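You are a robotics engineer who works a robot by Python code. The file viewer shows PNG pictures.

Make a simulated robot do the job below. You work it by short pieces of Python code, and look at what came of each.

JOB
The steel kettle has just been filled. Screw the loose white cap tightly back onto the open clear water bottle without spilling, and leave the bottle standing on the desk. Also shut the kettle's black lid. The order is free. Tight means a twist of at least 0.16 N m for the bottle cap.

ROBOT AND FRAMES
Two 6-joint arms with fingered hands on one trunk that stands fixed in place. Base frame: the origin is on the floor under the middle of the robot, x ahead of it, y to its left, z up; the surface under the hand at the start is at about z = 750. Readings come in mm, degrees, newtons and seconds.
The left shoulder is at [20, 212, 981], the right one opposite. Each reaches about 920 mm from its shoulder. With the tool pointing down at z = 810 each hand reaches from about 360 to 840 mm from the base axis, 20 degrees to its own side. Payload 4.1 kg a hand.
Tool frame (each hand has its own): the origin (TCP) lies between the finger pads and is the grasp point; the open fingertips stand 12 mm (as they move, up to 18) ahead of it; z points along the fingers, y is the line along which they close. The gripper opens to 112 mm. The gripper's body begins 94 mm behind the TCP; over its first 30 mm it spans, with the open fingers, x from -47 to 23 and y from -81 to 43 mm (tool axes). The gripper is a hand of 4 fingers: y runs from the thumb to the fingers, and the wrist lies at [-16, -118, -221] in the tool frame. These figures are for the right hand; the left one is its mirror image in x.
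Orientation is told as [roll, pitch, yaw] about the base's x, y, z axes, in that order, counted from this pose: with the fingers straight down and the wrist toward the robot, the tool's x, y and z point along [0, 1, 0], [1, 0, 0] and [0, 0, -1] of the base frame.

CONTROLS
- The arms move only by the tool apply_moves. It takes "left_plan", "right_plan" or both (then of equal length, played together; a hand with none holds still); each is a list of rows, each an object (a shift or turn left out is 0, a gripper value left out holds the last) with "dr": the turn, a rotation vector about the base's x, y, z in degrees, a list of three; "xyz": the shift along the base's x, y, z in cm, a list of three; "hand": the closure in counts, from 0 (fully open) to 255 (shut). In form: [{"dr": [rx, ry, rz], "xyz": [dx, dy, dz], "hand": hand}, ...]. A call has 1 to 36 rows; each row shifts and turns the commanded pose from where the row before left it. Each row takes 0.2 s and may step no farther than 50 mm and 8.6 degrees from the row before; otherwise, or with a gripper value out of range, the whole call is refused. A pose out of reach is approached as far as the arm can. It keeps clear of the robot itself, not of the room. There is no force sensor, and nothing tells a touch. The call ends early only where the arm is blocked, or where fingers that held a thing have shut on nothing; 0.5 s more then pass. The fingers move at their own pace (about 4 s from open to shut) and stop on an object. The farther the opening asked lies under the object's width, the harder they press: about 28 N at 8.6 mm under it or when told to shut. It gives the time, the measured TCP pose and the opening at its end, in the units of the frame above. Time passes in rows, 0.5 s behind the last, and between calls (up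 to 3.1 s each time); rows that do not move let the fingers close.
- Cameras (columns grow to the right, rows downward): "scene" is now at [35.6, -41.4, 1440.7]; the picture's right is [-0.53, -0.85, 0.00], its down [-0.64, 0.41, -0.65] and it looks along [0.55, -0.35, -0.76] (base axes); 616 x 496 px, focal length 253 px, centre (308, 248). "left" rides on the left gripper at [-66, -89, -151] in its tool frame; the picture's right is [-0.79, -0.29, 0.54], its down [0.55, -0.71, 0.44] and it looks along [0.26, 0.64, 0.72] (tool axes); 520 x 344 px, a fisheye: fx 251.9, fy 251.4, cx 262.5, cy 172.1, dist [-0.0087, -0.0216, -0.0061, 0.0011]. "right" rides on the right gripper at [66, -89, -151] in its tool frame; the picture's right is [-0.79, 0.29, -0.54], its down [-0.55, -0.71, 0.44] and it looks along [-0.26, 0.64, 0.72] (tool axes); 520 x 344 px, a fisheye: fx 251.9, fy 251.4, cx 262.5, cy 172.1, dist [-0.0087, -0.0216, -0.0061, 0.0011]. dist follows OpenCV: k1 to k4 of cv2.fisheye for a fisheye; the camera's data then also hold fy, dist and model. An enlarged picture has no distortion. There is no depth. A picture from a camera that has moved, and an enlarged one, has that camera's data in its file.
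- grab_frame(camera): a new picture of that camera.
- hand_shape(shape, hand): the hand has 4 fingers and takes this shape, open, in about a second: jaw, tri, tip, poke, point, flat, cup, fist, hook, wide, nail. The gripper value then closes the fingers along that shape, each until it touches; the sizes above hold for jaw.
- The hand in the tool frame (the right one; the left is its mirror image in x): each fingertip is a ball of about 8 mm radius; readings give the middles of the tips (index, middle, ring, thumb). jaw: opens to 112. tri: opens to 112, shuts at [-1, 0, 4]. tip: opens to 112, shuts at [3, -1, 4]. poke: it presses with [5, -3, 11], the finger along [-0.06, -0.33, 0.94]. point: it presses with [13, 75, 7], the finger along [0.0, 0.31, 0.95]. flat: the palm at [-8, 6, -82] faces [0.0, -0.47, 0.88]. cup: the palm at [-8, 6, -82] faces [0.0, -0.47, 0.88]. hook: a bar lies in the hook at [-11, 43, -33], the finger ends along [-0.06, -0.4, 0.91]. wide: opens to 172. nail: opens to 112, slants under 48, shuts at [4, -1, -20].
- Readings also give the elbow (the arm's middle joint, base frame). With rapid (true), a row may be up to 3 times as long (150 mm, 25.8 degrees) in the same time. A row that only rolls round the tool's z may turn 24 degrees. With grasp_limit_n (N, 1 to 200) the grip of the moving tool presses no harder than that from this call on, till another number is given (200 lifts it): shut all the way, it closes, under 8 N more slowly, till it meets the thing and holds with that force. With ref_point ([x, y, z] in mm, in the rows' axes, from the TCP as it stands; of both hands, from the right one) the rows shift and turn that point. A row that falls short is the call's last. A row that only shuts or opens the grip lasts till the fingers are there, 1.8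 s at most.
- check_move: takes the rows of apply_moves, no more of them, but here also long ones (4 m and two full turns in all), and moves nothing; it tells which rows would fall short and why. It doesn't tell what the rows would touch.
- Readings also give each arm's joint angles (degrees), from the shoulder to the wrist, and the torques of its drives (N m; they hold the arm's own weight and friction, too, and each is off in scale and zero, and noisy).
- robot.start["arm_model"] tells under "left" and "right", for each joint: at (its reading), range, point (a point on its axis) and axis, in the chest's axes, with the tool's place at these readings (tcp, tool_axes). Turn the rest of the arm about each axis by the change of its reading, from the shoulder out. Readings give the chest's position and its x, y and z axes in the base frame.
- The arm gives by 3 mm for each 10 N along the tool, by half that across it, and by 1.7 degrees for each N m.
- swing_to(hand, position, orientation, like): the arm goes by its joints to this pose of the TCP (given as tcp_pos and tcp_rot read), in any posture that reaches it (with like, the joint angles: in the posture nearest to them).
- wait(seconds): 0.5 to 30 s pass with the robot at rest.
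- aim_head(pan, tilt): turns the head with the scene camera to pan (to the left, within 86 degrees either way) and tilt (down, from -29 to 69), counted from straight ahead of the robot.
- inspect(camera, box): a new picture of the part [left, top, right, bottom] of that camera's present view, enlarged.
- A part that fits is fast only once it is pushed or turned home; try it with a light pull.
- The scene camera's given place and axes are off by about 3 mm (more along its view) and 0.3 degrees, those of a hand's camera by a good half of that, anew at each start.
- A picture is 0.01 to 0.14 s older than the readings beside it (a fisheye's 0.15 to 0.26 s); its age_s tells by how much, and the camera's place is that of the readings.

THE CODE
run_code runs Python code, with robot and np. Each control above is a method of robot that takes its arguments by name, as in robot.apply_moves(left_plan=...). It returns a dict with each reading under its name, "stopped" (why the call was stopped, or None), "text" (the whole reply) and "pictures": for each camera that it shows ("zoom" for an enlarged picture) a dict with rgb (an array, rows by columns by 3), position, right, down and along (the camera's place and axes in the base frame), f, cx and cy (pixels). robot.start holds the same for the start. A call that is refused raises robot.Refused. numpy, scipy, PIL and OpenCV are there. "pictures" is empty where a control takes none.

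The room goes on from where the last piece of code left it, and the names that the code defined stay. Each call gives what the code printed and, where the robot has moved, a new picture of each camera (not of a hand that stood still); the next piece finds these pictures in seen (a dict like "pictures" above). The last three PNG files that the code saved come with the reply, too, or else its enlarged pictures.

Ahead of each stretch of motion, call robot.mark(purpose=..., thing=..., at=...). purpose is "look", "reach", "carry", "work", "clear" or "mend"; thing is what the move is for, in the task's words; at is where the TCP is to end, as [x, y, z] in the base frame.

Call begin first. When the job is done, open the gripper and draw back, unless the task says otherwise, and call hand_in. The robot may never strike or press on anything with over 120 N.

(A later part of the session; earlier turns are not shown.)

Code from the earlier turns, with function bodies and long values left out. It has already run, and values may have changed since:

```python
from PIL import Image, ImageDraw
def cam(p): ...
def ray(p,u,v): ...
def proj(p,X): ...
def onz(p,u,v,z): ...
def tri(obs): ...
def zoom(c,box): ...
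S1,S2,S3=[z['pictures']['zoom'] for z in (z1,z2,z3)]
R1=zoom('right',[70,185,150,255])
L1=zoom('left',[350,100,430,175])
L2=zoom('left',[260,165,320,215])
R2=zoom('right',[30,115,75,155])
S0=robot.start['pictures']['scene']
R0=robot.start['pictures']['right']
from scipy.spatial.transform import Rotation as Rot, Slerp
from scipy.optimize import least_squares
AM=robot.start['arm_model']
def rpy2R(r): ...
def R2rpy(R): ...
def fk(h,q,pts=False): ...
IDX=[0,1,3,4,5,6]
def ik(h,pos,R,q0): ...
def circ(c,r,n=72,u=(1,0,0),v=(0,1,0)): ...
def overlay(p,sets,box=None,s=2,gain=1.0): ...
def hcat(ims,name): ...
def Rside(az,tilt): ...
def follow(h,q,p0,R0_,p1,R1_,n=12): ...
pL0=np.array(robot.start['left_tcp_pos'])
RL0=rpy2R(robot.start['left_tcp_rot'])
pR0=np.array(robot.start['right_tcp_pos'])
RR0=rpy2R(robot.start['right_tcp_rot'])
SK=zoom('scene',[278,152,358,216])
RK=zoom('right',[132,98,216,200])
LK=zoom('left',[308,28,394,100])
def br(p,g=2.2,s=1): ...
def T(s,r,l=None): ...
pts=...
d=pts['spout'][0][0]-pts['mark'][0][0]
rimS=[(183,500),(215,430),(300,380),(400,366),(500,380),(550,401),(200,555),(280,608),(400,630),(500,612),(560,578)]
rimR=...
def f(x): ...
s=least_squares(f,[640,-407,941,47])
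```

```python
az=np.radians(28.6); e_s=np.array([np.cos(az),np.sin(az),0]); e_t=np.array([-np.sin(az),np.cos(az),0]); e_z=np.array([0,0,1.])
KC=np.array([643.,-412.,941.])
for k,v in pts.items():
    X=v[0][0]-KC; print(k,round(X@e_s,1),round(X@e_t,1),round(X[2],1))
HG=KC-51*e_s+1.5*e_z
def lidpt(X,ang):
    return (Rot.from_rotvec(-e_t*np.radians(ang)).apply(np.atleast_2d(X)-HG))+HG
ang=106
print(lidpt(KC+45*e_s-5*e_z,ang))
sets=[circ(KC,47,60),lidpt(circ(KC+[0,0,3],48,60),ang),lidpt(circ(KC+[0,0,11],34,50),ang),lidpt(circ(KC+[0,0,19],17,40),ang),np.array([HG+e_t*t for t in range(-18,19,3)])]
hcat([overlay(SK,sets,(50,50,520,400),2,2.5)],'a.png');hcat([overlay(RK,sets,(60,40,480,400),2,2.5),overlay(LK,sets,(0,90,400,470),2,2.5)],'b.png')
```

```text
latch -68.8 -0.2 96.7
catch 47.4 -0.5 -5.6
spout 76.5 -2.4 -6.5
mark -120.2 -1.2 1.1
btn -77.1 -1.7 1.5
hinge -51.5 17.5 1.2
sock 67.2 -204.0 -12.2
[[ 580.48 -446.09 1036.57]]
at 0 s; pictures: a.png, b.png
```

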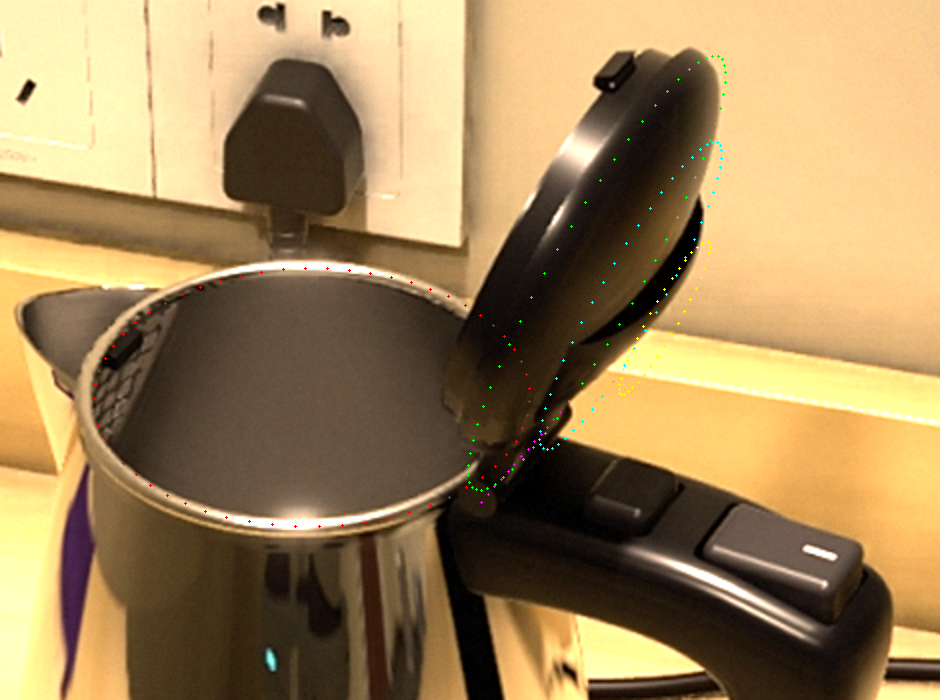

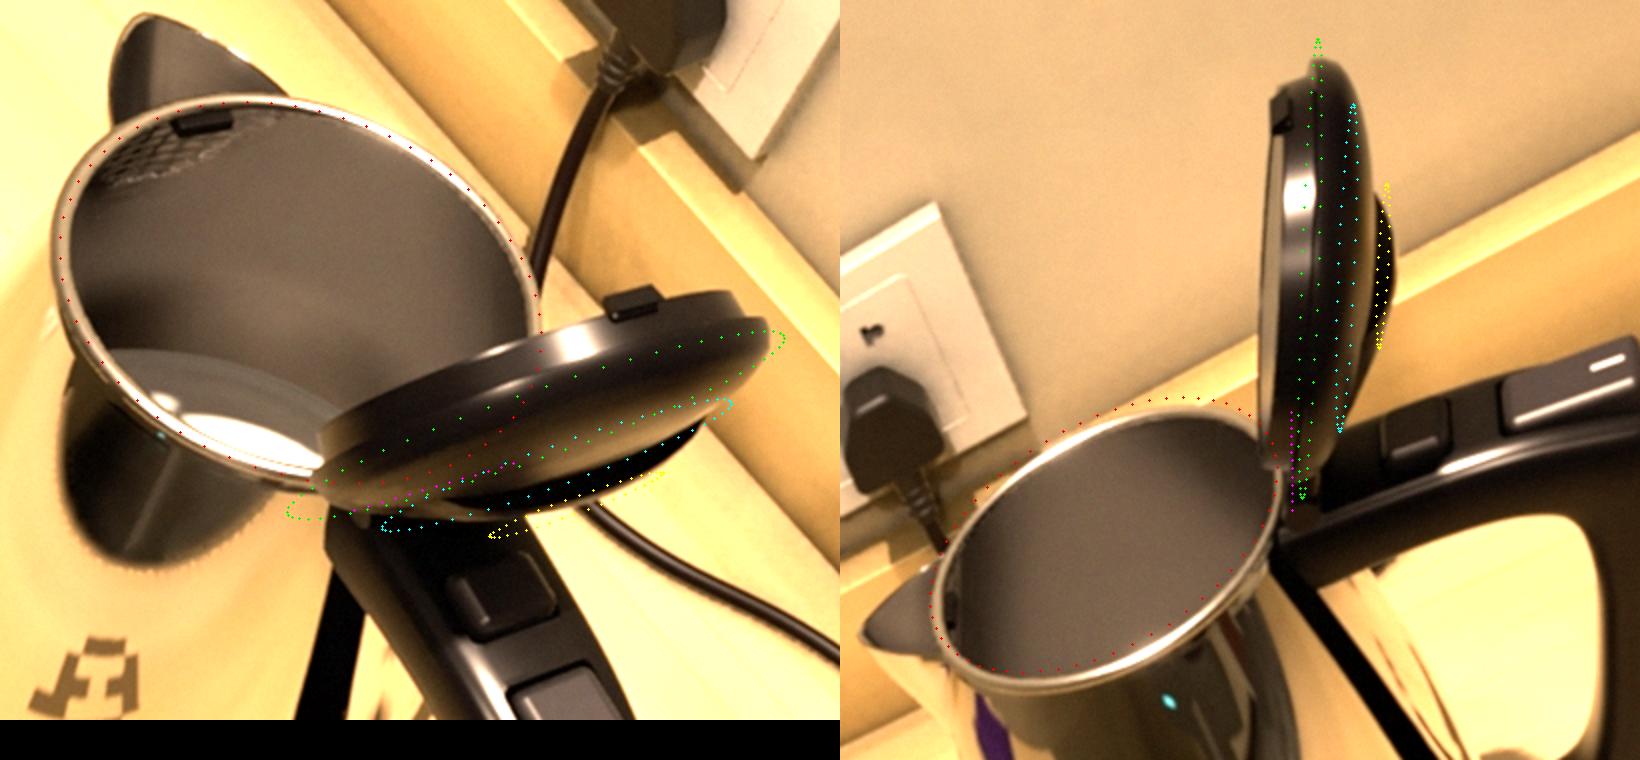

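```python
CMD={'left':[pL0.copy(),RL0.copy()],'right':[pR0.copy(),RR0.copy()]}
LAST=robot.start
def ease(n):
    t=np.linspace(0,1,n+1)[1:]; return 0.5*t+0.5*(3*t**2-2*t**3)
def bez(P,s):
    P=[np.array(p,float) for p in P]
    while len(P)>1: P=[a+(b-a)*s for a,b in zip(P,P[1:])]
    return P[0]
def seg(start,ctrl,R1_,n,ss=None):
    p0,R0_=start; rv=Rot.from_matrix(R1_@R0_.T).as_rotvec()
    return [(bez([p0]+list(ctrl),s),Rot.from_rotvec(rv*s).as_matrix()@R0_) for s in (ease(n) if ss is None else ss)]
def rows(h,poses,hand=None,start=None):
    p,R=CMD[h] if start is None else start; out=[]
    for i,(p1,R1_) in enumerate(poses):
        r={'xyz':((p1-p)/10).round(4).tolist(),'dr':Rot.from_matrix(R1_@R.T).as_rotvec(degrees=True).round(4).tolist()}
        if hand is not None:
            v=hand[i] if hasattr(hand,'__len__') else hand
            if v is not None: r['hand']=int(v)
        out.append(r); p,R=p1,R1_
    return out
def sim(h,poses,q=None,show=True,start=None):
    q=np.array(LAST[h+'_joint angles'] if q is None else q,float)
    for (p,R),r in zip(poses,rows(h,poses,start=start)):
        q1,e=ik(h,p,R,q);P=fk(h,q1,1)[2]
        if show: print(p.round(0),'step %.0f %.1f'%(np.linalg.norm(r['xyz'])*10,np.linalg.norm(r['dr'])),q1[IDX].round(0),'dq %.0f e %.1f'%(abs(q1-q).max(),e),'el',P[3].round(0),'wr',P[5].round(0))
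        q=q1
    return q
def show(r,hs=('left','right')):
    print('t',r['time'],'stopped',r['stopped'])
    for h in hs:
        print(h,r[h+'_tcp_pos'],r[h+'_tcp_rot'],'cmd',CMD[h][0].round(1),R2rpy(CMD[h][1]).round(1),'w',r[h+'_grip_width'],r[h+'_shape'])
        print('   tips',r[h+'_fingertips'],'\n   q',r[h+'_joint angles'],'tau',r[h+'_joint torques'])
def go(left=None,right=None,lh=None,rh=None,**kw):
    global LAST
    a={}
    if left: a['left_plan']=rows('left',left,lh)
    if right: a['right_plan']=rows('right',right,rh)
    r=robot.apply_moves(**a,**kw); LAST=r
    for h,P in (('left',left),('right',right)):
        if P: CMD[h]=[P[-1][0].copy(),P[-1][1].copy()]
    show(r,[h for h,P in (('left',left),('right',right)) if P])
    if r['stopped']: print(r['text'])
    return r
BOT=np.array([473.5,-321.3,850.])
RLh=Rside(-108,0)
preL=BOT-85*RLh[:,2]
PL=seg(CMD['left'],[preL-70*RLh[:,2]+[0,0,40],preL],RLh,20)
qL=sim('left',PL)
sim('left',seg(PL[-1],[BOT+5*RLh[:,2]],RLh,4),qL,start=PL[-1])
BALL=np.array([13,75,7])-8*np.array([0,.31,.95])
def Rlid(tilt): return Rot.from_rotvec(-e_t*np.radians(tilt)).as_matrix()@rpy2R([0,0,28.6])
def ballpose(a,r,tilt):
    R=Rlid(tilt); b=HG+r*(np.cos(np.radians(a))*e_s+np.sin(np.radians(a))*e_z); return (b-R@BALL,R)
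p1,R1_=ballpose(128,88,5)
print(Rlid(5)[:,2])
PR=seg(CMD['right'],[p1+[-25,-14,60],p1],R1_,20)
qR=sim('right',PR)
ARC=[ballpose(128+(12.5-128)*s,81+7*max(0,1-s*8),5-17*s) for s in ease(14)]
sim('right',ARC,qR,start=PR[-1])
print(robot.check_move(left_plan=rows('left',PL),right_plan=rows('right',PR))['text'])
```

```text
[ 398.  -45. 1176.] step 20 2.6 [-54.  15.  93. -28.  55.  32.] dq 5 e 0.0 el [  95.  234. 1346.] wr [ 308.   38. 1396.]
[ 407.  -54. 1156.] step 24 3.2 [-52.  16.  95. -26.  50.  33.] dq 6 e 0.0 el [ 102.  232. 1345.] wr [ 322.   39. 1373.]
[ 417.  -65. 1132.] step 27 3.8 [-50.  17.  98. -24.  43.  33.] dq 6 e 0.0 el [ 112.  228. 1343.] wr [ 336.   40. 1346.]
[ 427.  -77. 1107.] step 30 4.2 [-47.  19. 100. -21.  36.  32.] dq 7 e 0.0 el [ 124.  223. 1340.] wr [ 352.   42. 1316.]
[ 438.  -90. 1081.] step 31 4.6 [-45.  21. 102. -17.  30.  30.] dq 7 e 0.0 el [ 138.  216. 1335.] wr [ 368.   44. 1283.]
[ 448. -103. 1054.] step 32 5.0 [-42.  24. 103.  -9.  23.  25.] dq 8 e 0.0 el [ 156.  207. 1329.] wr [ 385.   45. 1247.]
[ 458. -117. 1028.] step 31 5.2 [-40.  28. 102.   4.  19.  14.] dq 13 e 0.0 el [ 178.  196. 1319.] wr [ 400.   47. 1210.]
[ 467. -130. 1002.] step 30 5.5 [-36.  32.  99.  22.  17.  -2.] dq 19 e 0.0 el [ 202.  187. 1306.] wr [ 415.   48. 1172.]
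[ 476. -143.  978.] step 29 5.6 [-33.  36.  95.  43.  18. -21.] dq 20 e 0.0 el [ 230.  182. 1289.] wr [ 428.   49. 1133.]
[ 483. -156.  956.] step 27 5.7 [-29.  41.  93.  61.  21. -39.] dq 18 e 0.0 el [ 257.  180. 1268.] wr [ 439.   48. 1095.]
[ 490. -169.  935.] step 25 5.7 [-25.  45.  91.  76.  25. -52.] dq 15 e 0.0 el [ 283.  179. 1245.] wr [ 448.   47. 1058.]
[ 495. -180.  917.] step 22 5.6 [-22.  50.  90.  87.  29. -62.] dq 11 e 0.0 el [ 305.  178. 1220.] wr [ 455.   45. 1022.]
[ 498. -191.  902.] step 20 5.5 [-20.  54.  89.  95.  34. -68.] dq 8 e 0.0 el [ 324.  175. 1195.] wr [460.  42. 987.]
[ 501. -201.  888.] step 17 5.2 [-18.  58.  88. 100.  39. -72.] dq 6 e 0.0 el [ 339.  172. 1171.] wr [463.  38. 956.]
[ 502. -211.  877.] step 14 5.0 [-17.  62.  87. 105.  43. -74.] dq 5 e 0.0 el [ 351.  167. 1148.] wr [464.  33. 927.]
[ 503. -219.  868.] step 12 4.6 [-16.  66.  86. 108.  48. -75.] dq 4 e 0.0 el [ 360.  163. 1127.] wr [464.  28. 902.]
[ 503. -226.  861.] step 10 4.2 [-15.  69.  85. 111.  51. -76.] dq 4 e 0.0 el [ 367.  158. 1108.] wr [463.  22. 879.]
[ 502. -232.  856.] step 8 3.8 [-15.  71.  84. 113.  55. -76.] dq 3 e 0.0 el [ 372.  153. 1092.] wr [461.  16. 861.]
[ 501. -237.  853.] step 6 3.2 [-15.  74.  83. 114.  57. -76.] dq 3 e 0.0 el [ 375.  148. 1078.] wr [458.  11. 845.]
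[ 500. -240.  850.] step 5 2.6 [-15.  75.  82. 116.  60. -76.] dq 2 e 0.0 el [ 377.  144. 1068.] wr [456.   7. 833.]
[ 494. -258.  850.] step 18 0.0 [-17.  76.  82. 118.  59. -76.] dq 2 e 0.0 el [ 374.  131. 1066.] wr [450. -11. 833.]
[ 486. -283.  850.] step 27 0.0 [-19.  78.  81. 121.  58. -77.] dq 3 e 0.0 el [ 370.  111. 1064.] wr [442. -36. 833.]
[ 478. -309.  850.] step 27 0.0 [-22.  79.  79. 124.  58. -78.] dq 3 e 0.0 el [ 364.   92. 1061.] wr [433. -62. 833.]
[ 472. -326.  850.] step 18 0.0 [-24.  80.  78. 126.  57. -78.] dq 2 e 0.0 el [ 360.   79. 1059.] wr [428. -79. 833.]
[ 0.08  0.04 -1.  ]
[ 386. -438. 1195.] step 11 1.7 [ -5.  -9.  95. -41.  65.  36.] dq 3 e 0.0 el [  -4. -342. 1330.] wr [ 273. -397. 1416.]
[ 392. -444. 1186.] step 13 2.1 [ -3.  -9.  95. -39.  61.  32.] dq 4 e 0.0 el [  -1. -340. 1331.] wr [ 277. -407. 1406.]
[ 398. -451. 1175.] step 14 2.4 [  0.  -8.  95. -36.  58.  27.] dq 5 e 0.0 el [   4. -340. 1332.] wr [ 281. -418. 1395.]
[ 406. -458. 1163.] step 16 2.8 [  3.  -7.  95. -33.  55.  22.] dq 5 e 0.0 el [  11. -339. 1332.] wr [ 286. -431. 1382.]
[ 414. -465. 1150.] step 17 3.0 [  6.  -6.  95. -29.  51.  16.] dq 6 e 0.0 el [  20. -340. 1332.] wr [ 292. -444. 1369.]
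[ 422. -472. 1137.] step 17 3.2 [  9.  -4.  94. -24.  49.   8.] dq 7 e 0.0 el [  30. -341. 1331.] wr [ 298. -458. 1355.]
[ 430. -479. 1124.] step 17 3.4 [ 12.  -2.  93. -19.  47.   1.] dq 8 e 0.0 el [  42. -344. 1330.] wr [ 304. -473. 1341.]
[ 438. -486. 1110.] step 17 3.6 [ 15.  -0.  91. -14.  46.  -8.] dq 8 e 0.0 el [  54. -348. 1327.] wr [ 311. -487. 1327.]
[ 445. -491. 1097.] step 16 3.6 [ 17.   2.  89.  -8.  45. -16.] dq 8 e 0.0 el [  67. -352. 1324.] wr [ 318. -501. 1313.]
[ 453. -497. 1084.] step 15 3.7 [ 20.   4.  87.  -3.  46. -24.] dq 8 e 0.0 el [  80. -358. 1319.] wr [ 325. -514. 1300.]
[ 460. -501. 1072.] step 14 3.7 [ 22.   7.  84.   2.  47. -32.] dq 8 e 0.0 el [  93. -364. 1314.] wr [ 331. -526. 1287.]
[ 466. -504. 1061.] step 13 3.6 [ 23.   9.  82.   6.  48. -39.] dq 7 e 0.0 el [ 105. -370. 1308.] wr [ 338. -538. 1275.]
[ 471. -507. 1051.] step 12 3.6 [ 25.  11.  79.  10.  50. -46.] dq 6 e 0.0 el [ 116. -377. 1302.] wr [ 345. -548. 1264.]
[ 476. -509. 1041.] step 11 3.4 [ 26.  13.  77.  13.  52. -51.] dq 6 e 0.0 el [ 127. -382. 1296.] wr [ 352. -557. 1254.]
[ 481. -510. 1033.] step 10 3.2 [ 27.  15.  75.  16.  54. -56.] dq 5 e 0.0 el [ 136. -388. 1289.] wr [ 358. -565. 1245.]
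[ 484. -510. 1025.] step 8 3.0 [ 28.  17.  73.  18.  55. -60.] dq 4 e 0.0 el [ 144. -393. 1283.] wr [ 364. -572. 1237.]
[ 488. -510. 1018.] step 7 2.8 [ 29.  18.  72.  19.  57. -64.] dq 3 e 0.0 el [ 151. -397. 1278.] wr [ 369. -578. 1230.]
[ 490. -510. 1013.] step 6 2.4 [ 29.  19.  70.  21.  59. -66.] dq 3 e 0.0 el [ 157. -400. 1273.] wr [ 374. -582. 1224.]
[ 492. -509. 1008.] step 5 2.1 [ 30.  20.  69.  22.  60. -69.] dq 2 e 0.0 el [ 162. -403. 1269.] wr [ 378. -586. 1219.]
[ 493. -508. 1005.] step 4 1.7 [ 30.  21.  68.  22.  61. -71.] dq 2 e 0.0 el [ 166. -405. 1265.] wr [ 381. -588. 1215.]
[ 500. -505. 1008.] step 8 0.7 [ 28.  22.  67.  21.  62. -69.] dq 2 e 0.0 el [ 171. -402. 1264.] wr [ 390. -583. 1220.]
[ 509. -500. 1011.] step 10 1.0 [ 27.  23.  65.  19.  62. -66.] dq 3 e 0.0 el [ 178. -400. 1262.] wr [ 402. -577. 1226.]
[ 518. -495. 1016.] step 12 1.1 [ 25.  24.  63.  16.  63. -63.] dq 3 e 0.0 el [ 187. -396. 1259.] wr [ 415. -570. 1233.]
[ 528. -489. 1021.] step 13 1.3 [ 23.  25.  60.  14.  65. -60.] dq 3 e 0.0 el [ 197. -392. 1256.] wr [ 430. -562. 1240.]
[ 540. -483. 1024.] step 14 1.4 [ 21.  27.  57.  11.  66. -57.] dq 3 e 0.0 el [ 210. -388. 1250.] wr [ 446. -553. 1246.]
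[ 553. -476. 1024.] step 14 1.5 [ 19.  30.  53.   9.  68. -54.] dq 4 e 0.0 el [ 224. -383. 1243.] wr [ 463. -543. 1250.]
[ 565. -469. 1023.] step 14 1.5 [ 17.  32.  49.   7.  70. -52.] dq 4 e 0.0 el [ 239. -377. 1234.] wr [ 481. -534. 1251.]
[ 577. -463. 1018.] step 14 1.5 [ 16.  35.  46.   5.  72. -50.] dq 4 e 0.0 el [ 254. -372. 1224.] wr [ 498. -525. 1249.]
[ 587. -457. 1012.] step 13 1.5 [ 15.  38.  42.   3.  73. -48.] dq 4 e 0.0 el [ 268. -366. 1214.] wr [ 514. -516. 1245.]
[ 595. -453. 1004.] step 12 1.4 [ 14.  40.  39.   1.  75. -47.] dq 3 e 0.0 el [ 280. -361. 1203.] wr [ 527. -509. 1240.]
[ 602. -449.  996.] step 11 1.3 [ 13.  43.  37.   0.  76. -46.] dq 3 e 0.0 el [ 291. -357. 1193.] wr [ 539. -503. 1233.]
[ 607. -447.  988.] step 10 1.1 [ 13.  44.  35.  -1.  77. -46.] dq 2 e 0.0 el [ 299. -354. 1185.] wr [ 547. -498. 1227.]
[ 610. -445.  980.] step 8 1.0 [ 13.  46.  34.  -2.  77. -45.] dq 1 e 0.0 el [ 305. -351. 1178.] wr [ 554. -494. 1221.]
[ 611. -444.  975.] step 6 0.7 [ 12.  47.  33.  -2.  77. -45.] dq 1 e 0.0 el [ 309. -350. 1174.] wr [ 558. -492. 1216.]
every row is in reach
left fingertips at the last pose, as now bent (base frame): [[559.0, -263.0, 863.0], [560.0, -264.0, 840.0], [561.0, -260.0, 817.0], [438.0, -222.0, 851.0]]
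right fingertips at the last pose, as now bent (base frame): [[544.0, -468.0, 1006.0], [555.0, -488.0, 1006.0], [566.0, -508.0, 1010.0], [438.0, -539.0, 997.0]]
at 0 s; pictures: scene
```

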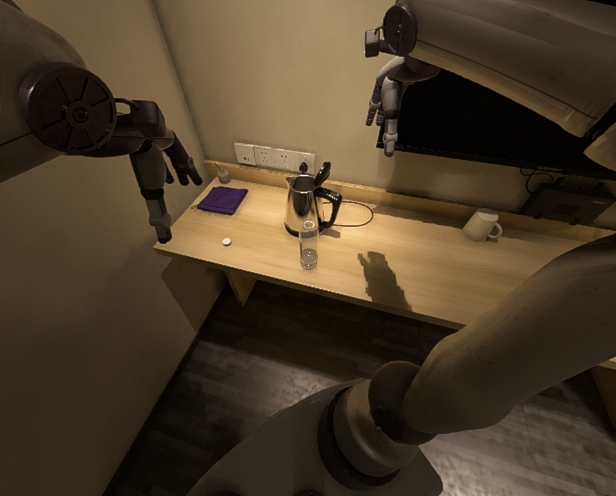

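```python
o,d=ray(S0,377,146); o2,a=ray(R0,355,103); _,b=ray(R0,472,9); n=np.cross(a,b)
X=o+d*((o2-o)@n)/(d@n); print('TV corner',X,X@[.658,-.753,0])
robot.mark(purpose='reach',thing="kettle's black lid",at=PR[-1][0].round(0).tolist())
LAST=robot.hand_shape(shape='point',hand='right'); show(LAST)
```

```text
TV corner [ 552.72 -619.1  1054.49] 829.8704273748493
t 1.6 stopped None
left [390.8, -37.3, 1193.4] [0.0, 0.0, -30.5] cmd [ 390.8  -37.3 1193.4] [  0.    0.  -30.5] w 111.6 jaw
   tips [[-11.9, 63.2, 3.8], [10.9, 63.9, 3.8], [34.0, 64.1, -0.2], [0.5, -63.6, 1.9]] 
   q [-56.0, 14.1, 0.0, 89.9, -29.2, 60.1, 31.1] tau [-3.3, -7.69, -0.33, -7.63, -1.36, -0.85, 0.06]
right [380.5, -433.3, 1203.1] [0.1, -0.1, -30.4] cmd [ 380.6 -433.3 1203.1] [  0.2  -0.1 -30.4] w 0.1 point
   tips [[13.0, 74.0, -2.2], [-11.0, -24.5, -44.7], [-26.7, -25.8, -48.4], [20.4, 37.0, -30.0]] 
   q [-7.5, -9.6, 0.0, 94.4, -42.4, 67.6, 38.8] tau [-2.6, -4.97, -0.8, -5.92, -1.28, -0.83, 0.13]
at 2 s; pictures: scene, right
```

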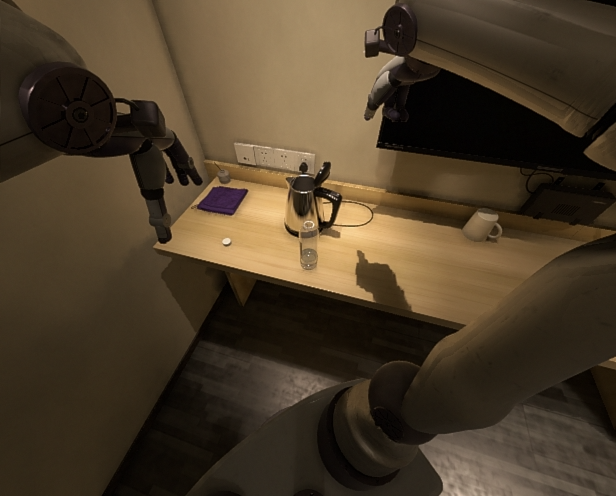

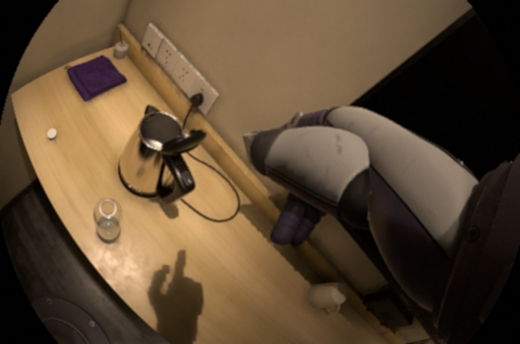

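```python
BALL=np.array([13,73.5,-1.7])
p1,R1_=ballpose(130,88,5)
PR=seg(CMD['right'],[p1+[-25,-10,60],p1],R1_,18)
PL=seg(CMD['left'],[preL-70*RLh[:,2]+[0,0,40],preL],RLh,18)
robot.mark(purpose='reach',thing="kettle's black lid",at=p1.round(0).tolist())
r=go(left=PL,right=PR)
```

```text
t 5.7 stopped None
left [501.6, -239.2, 851.2] [-89.9, -0.1, -17.7] cmd [ 499.8 -240.5  850. ] [-90.  -0. -18.] w 111.7 jaw
   tips [[-11.9, 63.2, 3.8], [10.9, 63.9, 3.8], [34.0, 64.1, -0.2], [0.5, -63.6, 1.9]] 
   q [-14.6, 75.1, 0.0, 82.7, 116.2, 59.6, -76.0] tau [-7.47, -21.16, -0.72, -4.14, 0.82, 1.57, -0.16]
right [491.3, -509.9, 1000.5] [-0.4, -4.6, 28.4] cmd [ 490.6 -509.9 1001.8] [ 0.  -5.  28.6] w 106.0 point
   tips [[13.1, 72.7, -0.8], [-12.0, -24.5, -50.5], [-26.9, -28.4, -56.4], [19.2, 32.5, -29.7]] 
   q [30.1, 21.1, 0.0, 69.0, 22.1, 60.8, -71.0] tau [-5.09, -17.84, -0.47, -6.02, 0.26, -0.33, 0.16]
at 6 s; pictures: scene, right, left
```

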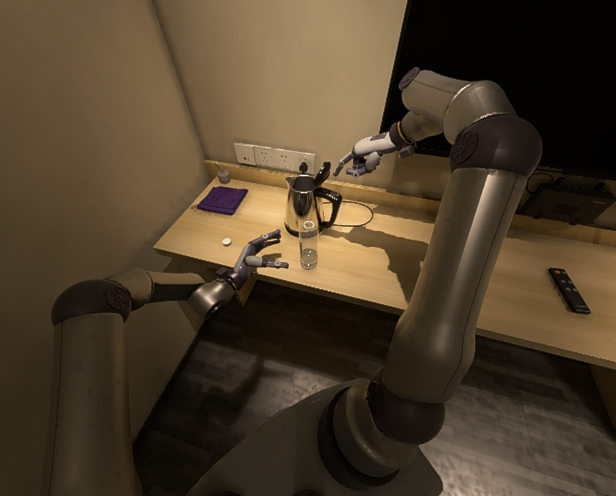

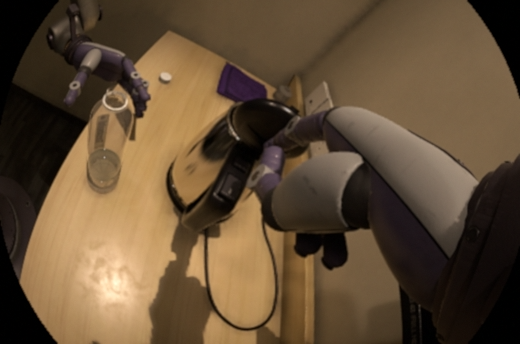

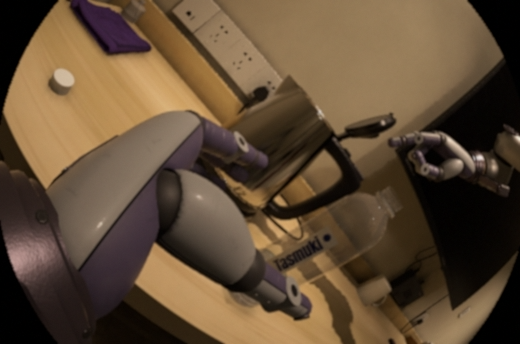

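```python
LK2=zoom('left',[270,55,430,190]); LC2=zoom('left',[40,60,86,104]); LB2=zoom('left',[355,172,420,235])
RB2=zoom('right',[85,75,145,130]); RC2=zoom('right',[145,60,187,98]); RK2=zoom('right',[205,80,315,200])
ang=104.5
def pose(h,r=None):
    r=r or LAST; return np.array(r[h+'_tcp_pos']),rpy2R(r[h+'_tcp_rot'])
p,R=pose('right'); tip=p+R@np.array(LAST['right_fingertips'][0]); print(tip,(tip-KC)@e_s,(tip-KC)@e_t)
sets=[circ(KC,47,60),lidpt(circ(KC+[0,0,3],46,60),ang),lidpt(circ(KC+[0,0,11],30,50),ang),lidpt(circ(KC+[0,0,17],17,40),ang),np.array([HG+e_t*t for t in range(-18,19,3)]),circ(tip,8,16,e_s,e_z)]
hcat([overlay(LK2,sets,None,2,2.5)],'a.png')
hcat([br(LC2,1.4),br(LB2,1.4),overlay(RK2,sets,None,1,2.5)],'b.png');hcat([br(RC2,1.4),br(RB2,1.4)],'c.png')
```

```text
[ 548.76 -463.93 1007.04] -107.59964404957897 -0.4845470994494192
at 6 s; pictures: a.png, b.png, c.png
```

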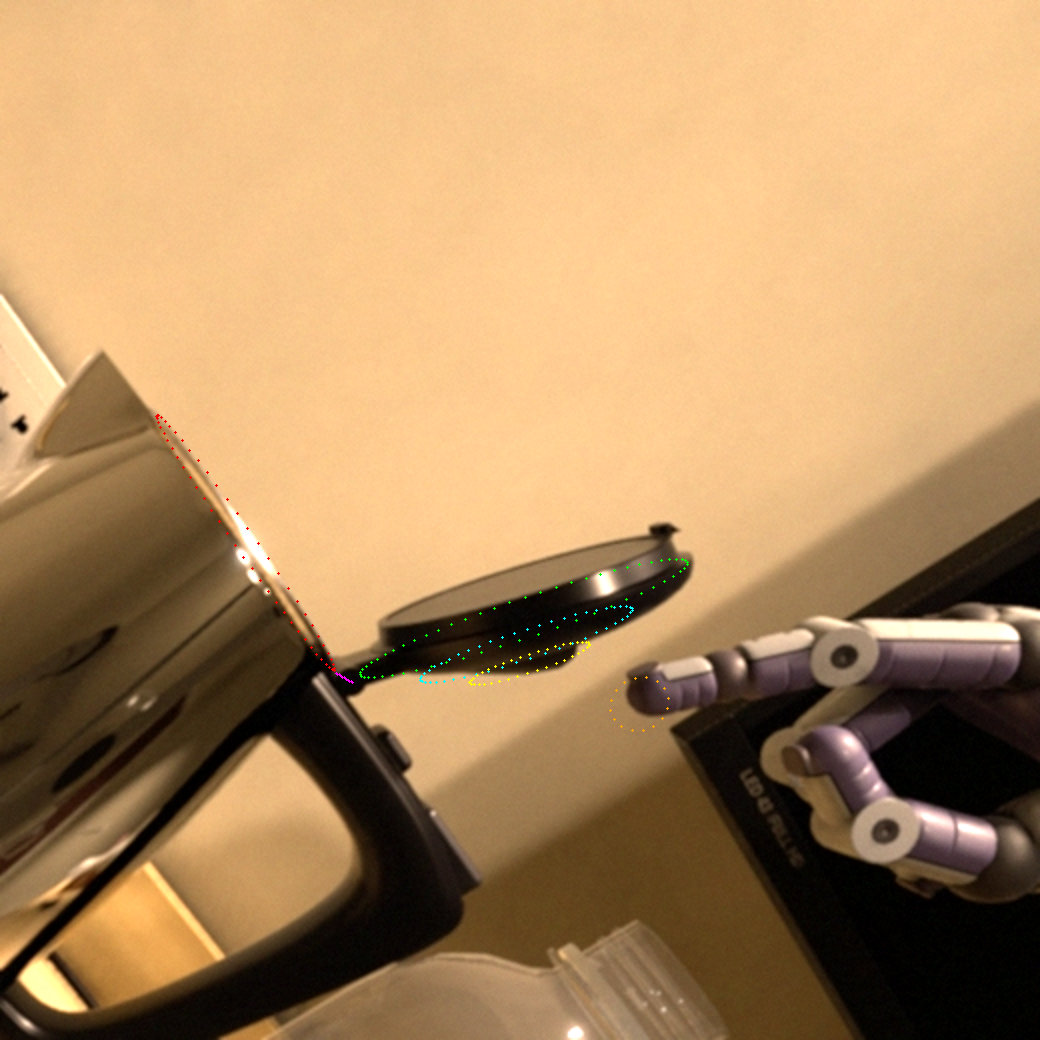

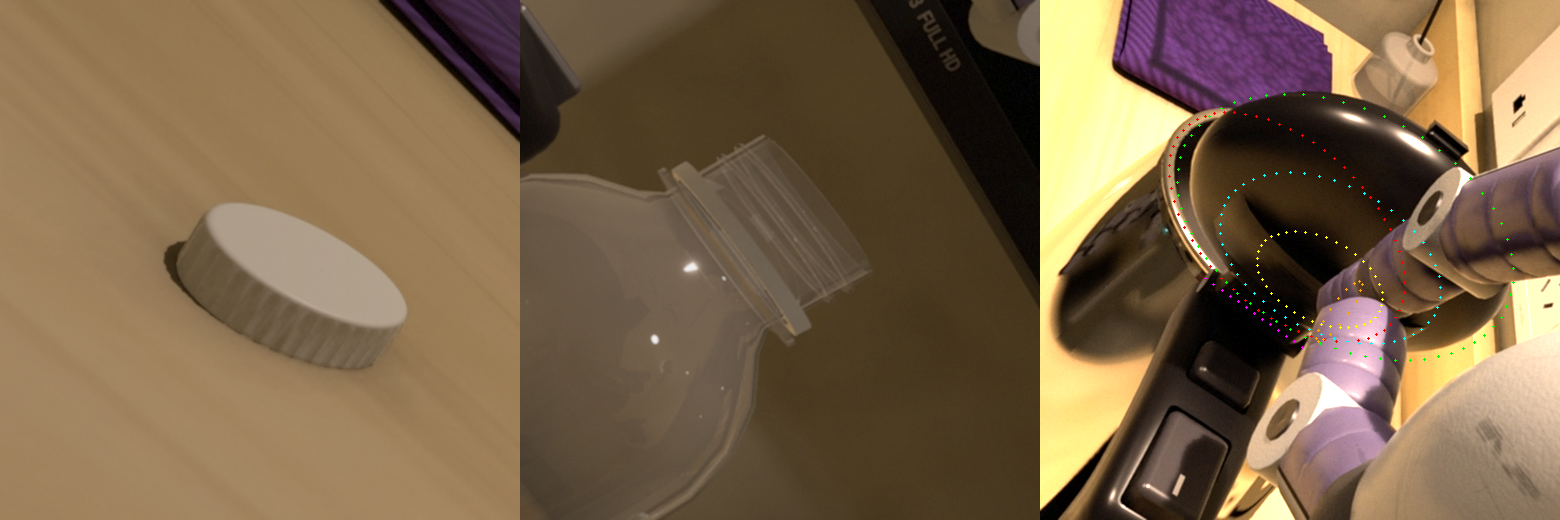

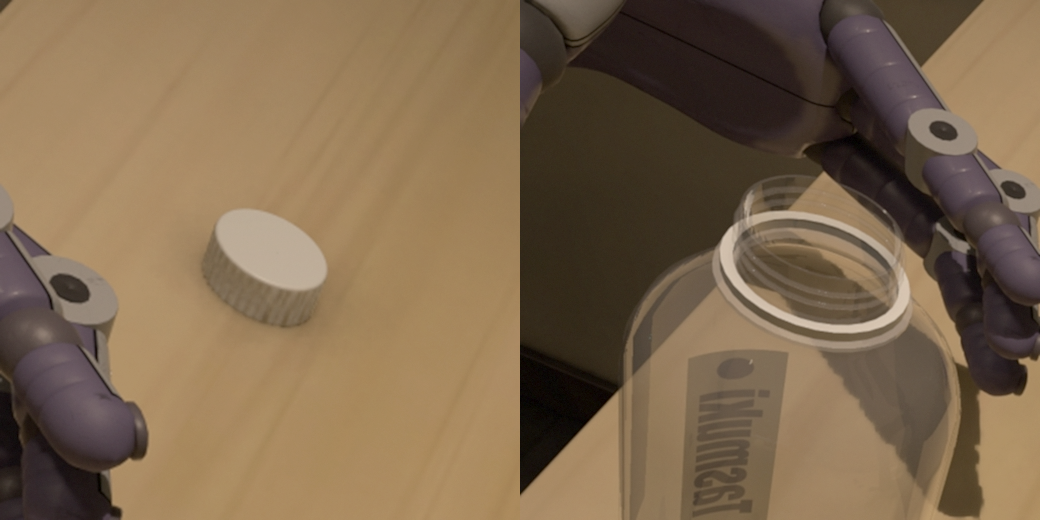

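```python
print('cap',tri([(LC2,307,265),(RC2,271,250)]),tri([(LC2,307,265),(RC2,271,250),(S2,282,218),(R2,293.5,267),(L2,246.5,255)]))
print('ring',tri([(LB2,229,245),(RB2,294,272)]),tri([(LB2,229,245),(RB2,294,272),(S3,300,104),(R1,299,184),(L1,197,176)]))
def bp(a,r,tilt):
    p,R=ballpose(a,r,tilt); return (p-3*e_s,R)
ARC=[bp(130+(11.5-130)*s,81+7*max(0,1-s*6),5-19*s) for s in ease(15)]
robot.mark(purpose='work',thing="kettle's black lid",at=ARC[-1][0].round(0).tolist())
r=go(right=ARC)
LK3=zoom('left',[275,65,375,165]); SK3=zoom('scene',[278,152,358,216])
br(LK3,1.6,2).save('a.png');br(SK3,1.6,1).save('b.png')
```

```text
cap (array([ 711.1 , -120.83,  760.46]), [3.2, 3.2]) (array([ 712.09, -121.5 ,  760.85]), [4.0, 2.8, 2.1, 2.8, 3.0])
ring (array([ 471.16, -321.49,  939.56]), [1.3, 1.3]) (array([ 471.33, -320.35,  938.69]), [1.3, 1.5, 1.2, 1.9, 3.3])
t 9.1 stopped None
right [609.2, -445.9, 974.3] [-0.6, 13.7, 28.3] cmd [ 608.5 -445.6  974.8] [-0.  14.  28.6] w 106.0 point
   tips [[13.1, 72.7, -0.8], [-12.0, -24.5, -50.5], [-26.9, -28.4, -56.4], [19.2, 32.5, -29.7]] 
   q [11.9, 47.3, 0.0, 31.8, -4.0, 78.9, -44.1] tau [-7.27, -19.84, -0.54, -4.79, -0.27, -0.43, 0.05]
at 9 s; pictures: scene, right, a.png, b.png
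```

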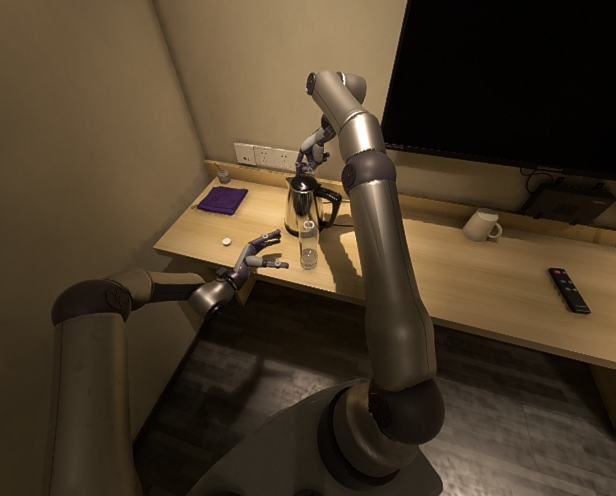

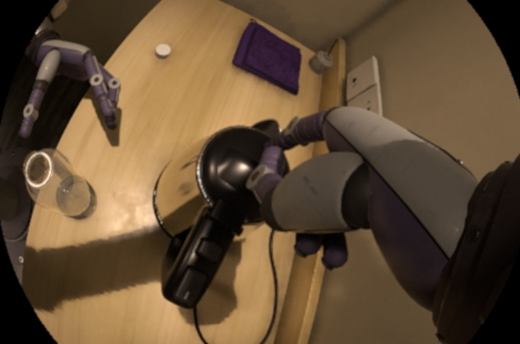

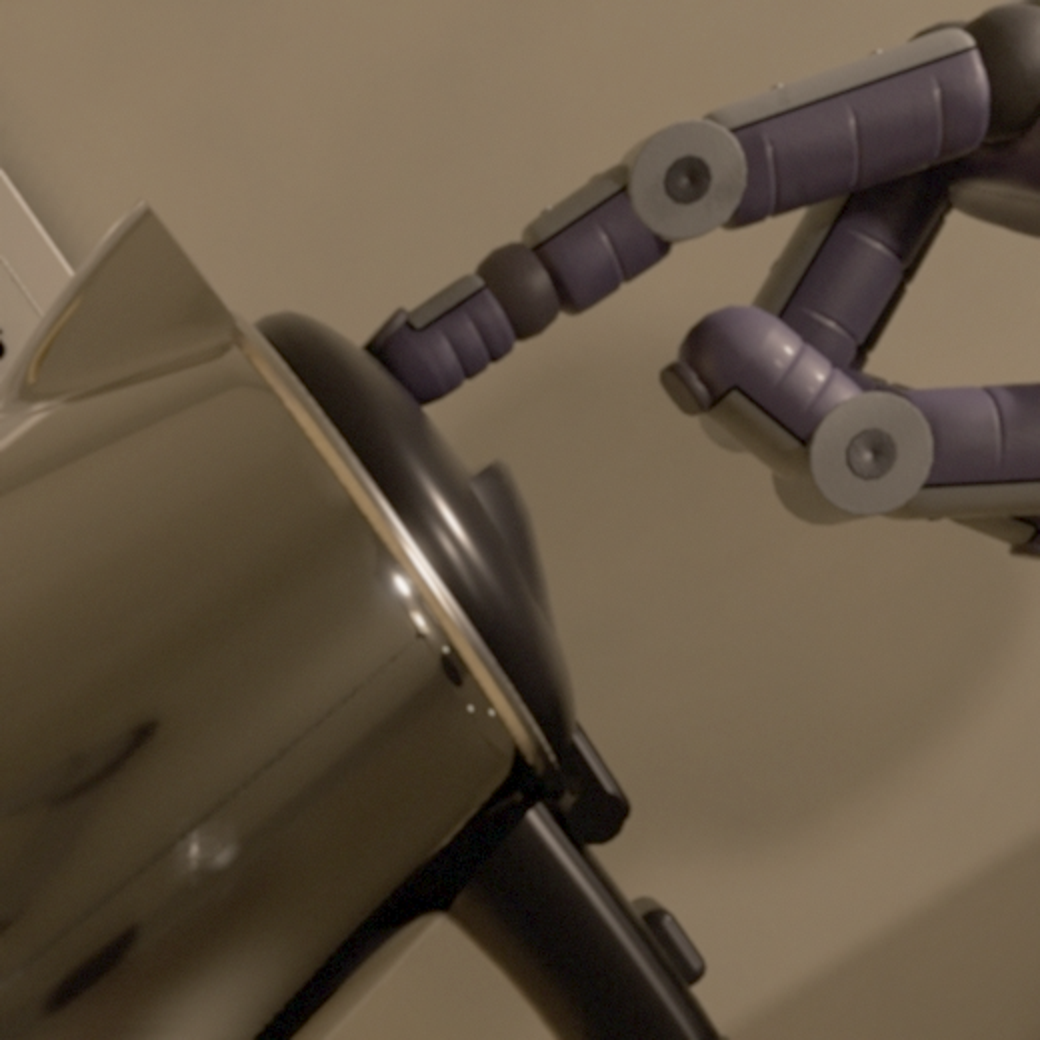

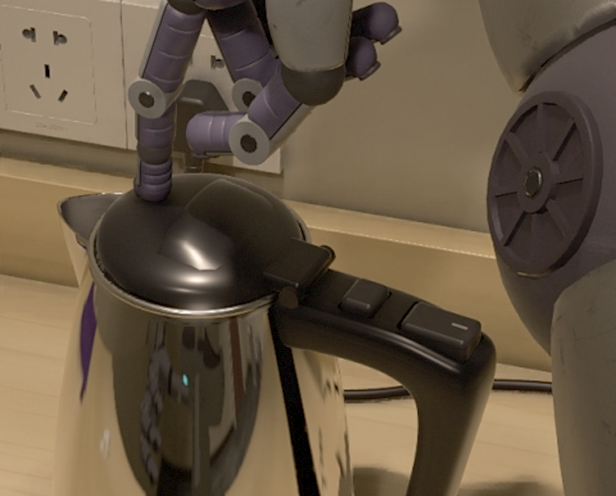

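```python
RC3=zoom('right',[142,32,184,70])
p,R=CMD['right']
robot.mark(purpose='work',thing="kettle's black lid",at=(p-3*e_z).round(0).tolist())
r=go(right=[(p-1.5*e_z,R),(p-3*e_z,R)])
LK4=zoom('left',[275,65,375,165])
hcat([br(LK3,1.6,3).crop((250,400,1000,1300)),br(LK4,1.6,3).crop((250,400,1000,1300))],'a.png')
```

```text
t 10.0 stopped None
right [609.1, -446.6, 973.4] [-0.4, 13.6, 28.5] cmd [ 608.5 -445.6  971.8] [-0.  14.  28.6] w 0.1 point
   tips [[12.7, 71.6, -0.5], [-12.0, -24.5, -50.5], [-26.9, -28.4, -56.4], [19.2, 32.5, -29.7]] 
   q [12.1, 47.6, 0.0, 31.5, -3.7, 78.9, -44.3] tau [-6.68, -18.65, -0.88, -4.11, -0.45, -0.24, 0.01]
at 10 s; pictures: scene, right, a.png
```

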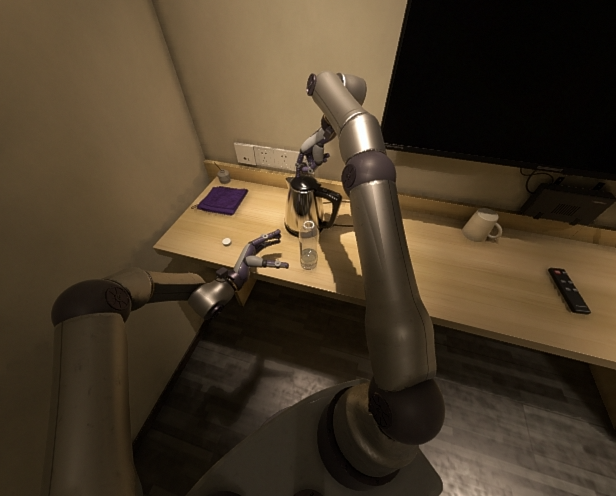

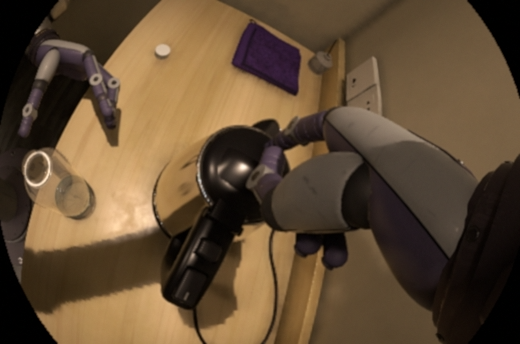

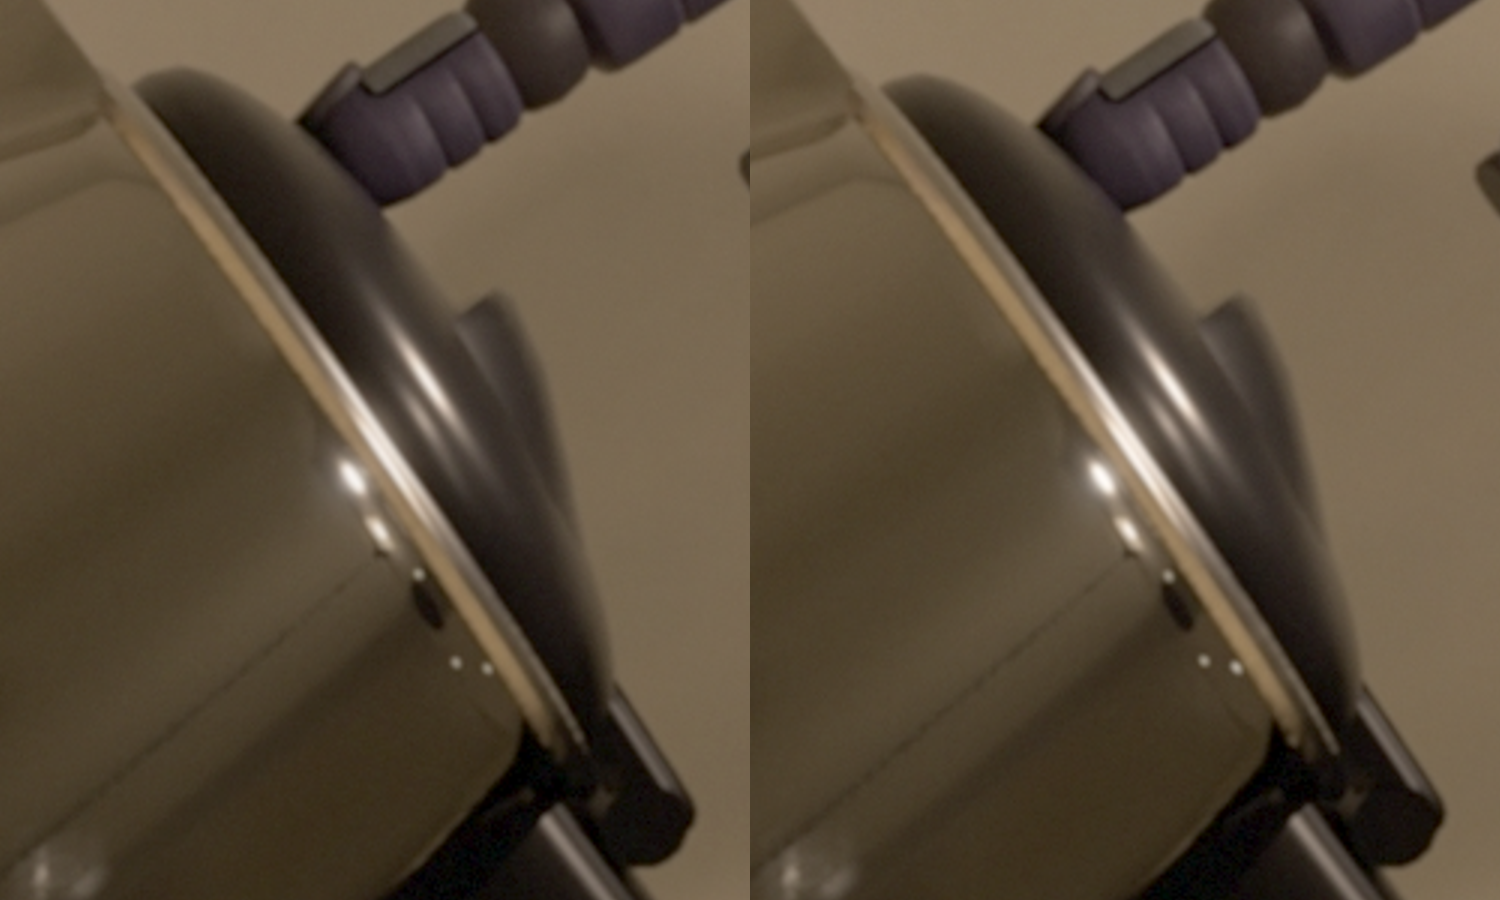

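```python
p,R=CMD['right']
robot.mark(purpose='work',thing="kettle's black lid",at=(p-3*e_z).round(0).tolist())
r=go(right=[(p-1.5*e_z,R),(p-3*e_z,R)])
LK5=zoom('left',[275,65,375,165])
hcat([br(LK4,1.6,3).crop((250,400,1000,1300)),br(LK5,1.6,3).crop((250,400,1000,1300))],'a.png')
```

```text
t 10.8 stopped None
right [610.9, -445.8, 971.0] [-0.2, 13.3, 28.4] cmd [ 608.5 -445.6  968.8] [-0.  14.  28.6] w 0.1 point
   tips [[12.8, 71.9, -0.6], [-12.0, -24.5, -50.5], [-26.9, -28.4, -56.4], [19.2, 32.5, -29.7]] 
   q [12.2, 47.3, 0.0, 32.4, -3.4, 78.2, -44.4] tau [-6.67, -17.05, -0.77, -3.68, -0.49, -0.25, 0.03]
at 11 s; pictures: scene, a.png
```

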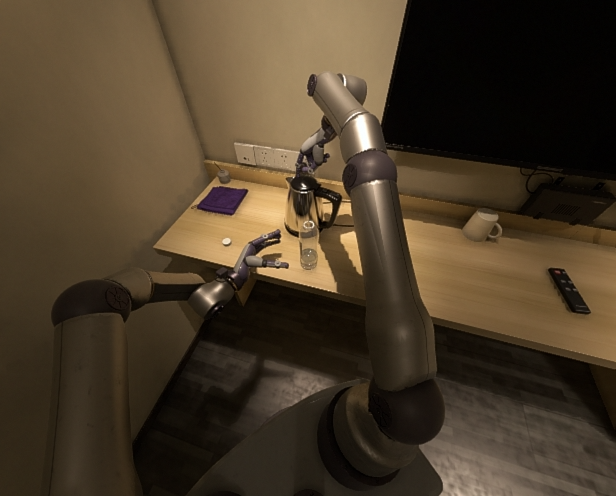

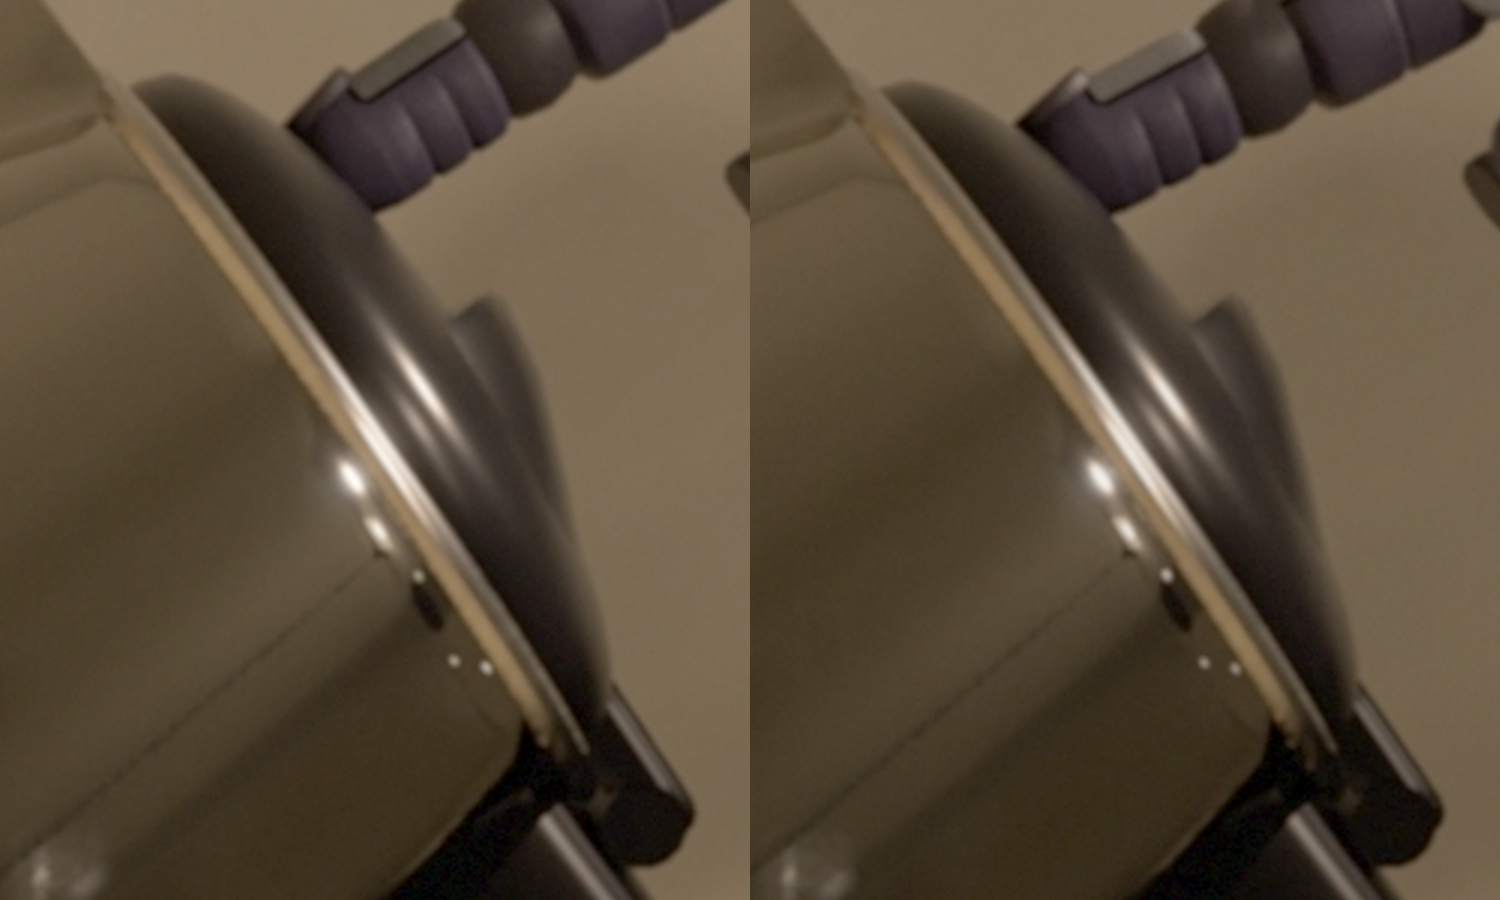

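```python
p,R=CMD['right']
robot.mark(purpose='work',thing="kettle's black lid",at=(p-4*e_z).round(0).tolist())
r=go(right=[(p-2*e_z-.5*e_s,R),(p-4*e_z-e_s,R)])
LK6=zoom('left',[275,65,375,165]); SK6=zoom('scene',[278,152,358,216])
hcat([br(LK5,1.6,3).crop((250,400,1000,1300)),br(LK6,1.6,3).crop((250,400,1000,1300))],'a.png')
hcat([br(SK3,1.6,2).crop((80,260,760,720)),br(SK6,1.6,2).crop((80,260,760,720))],'b.png')
```

```text
t 11.6 stopped None
right [608.9, -446.8, 970.1] [-0.2, 12.6, 28.3] cmd [ 607.6 -446.1  964.8] [-0.  14.  28.6] w 0.1 point
   tips [[13.0, 73.5, -2.0], [-12.0, -24.5, -50.5], [-26.9, -28.4, -56.4], [19.2, 32.5, -29.7]] 
   q [12.6, 46.2, 0.0, 35.0, -2.9, 76.3, -44.6] tau [-5.8, -14.28, -0.77, -1.81, -0.56, 0.05, -0.06]
at 12 s; pictures: scene, a.png, b.png
```

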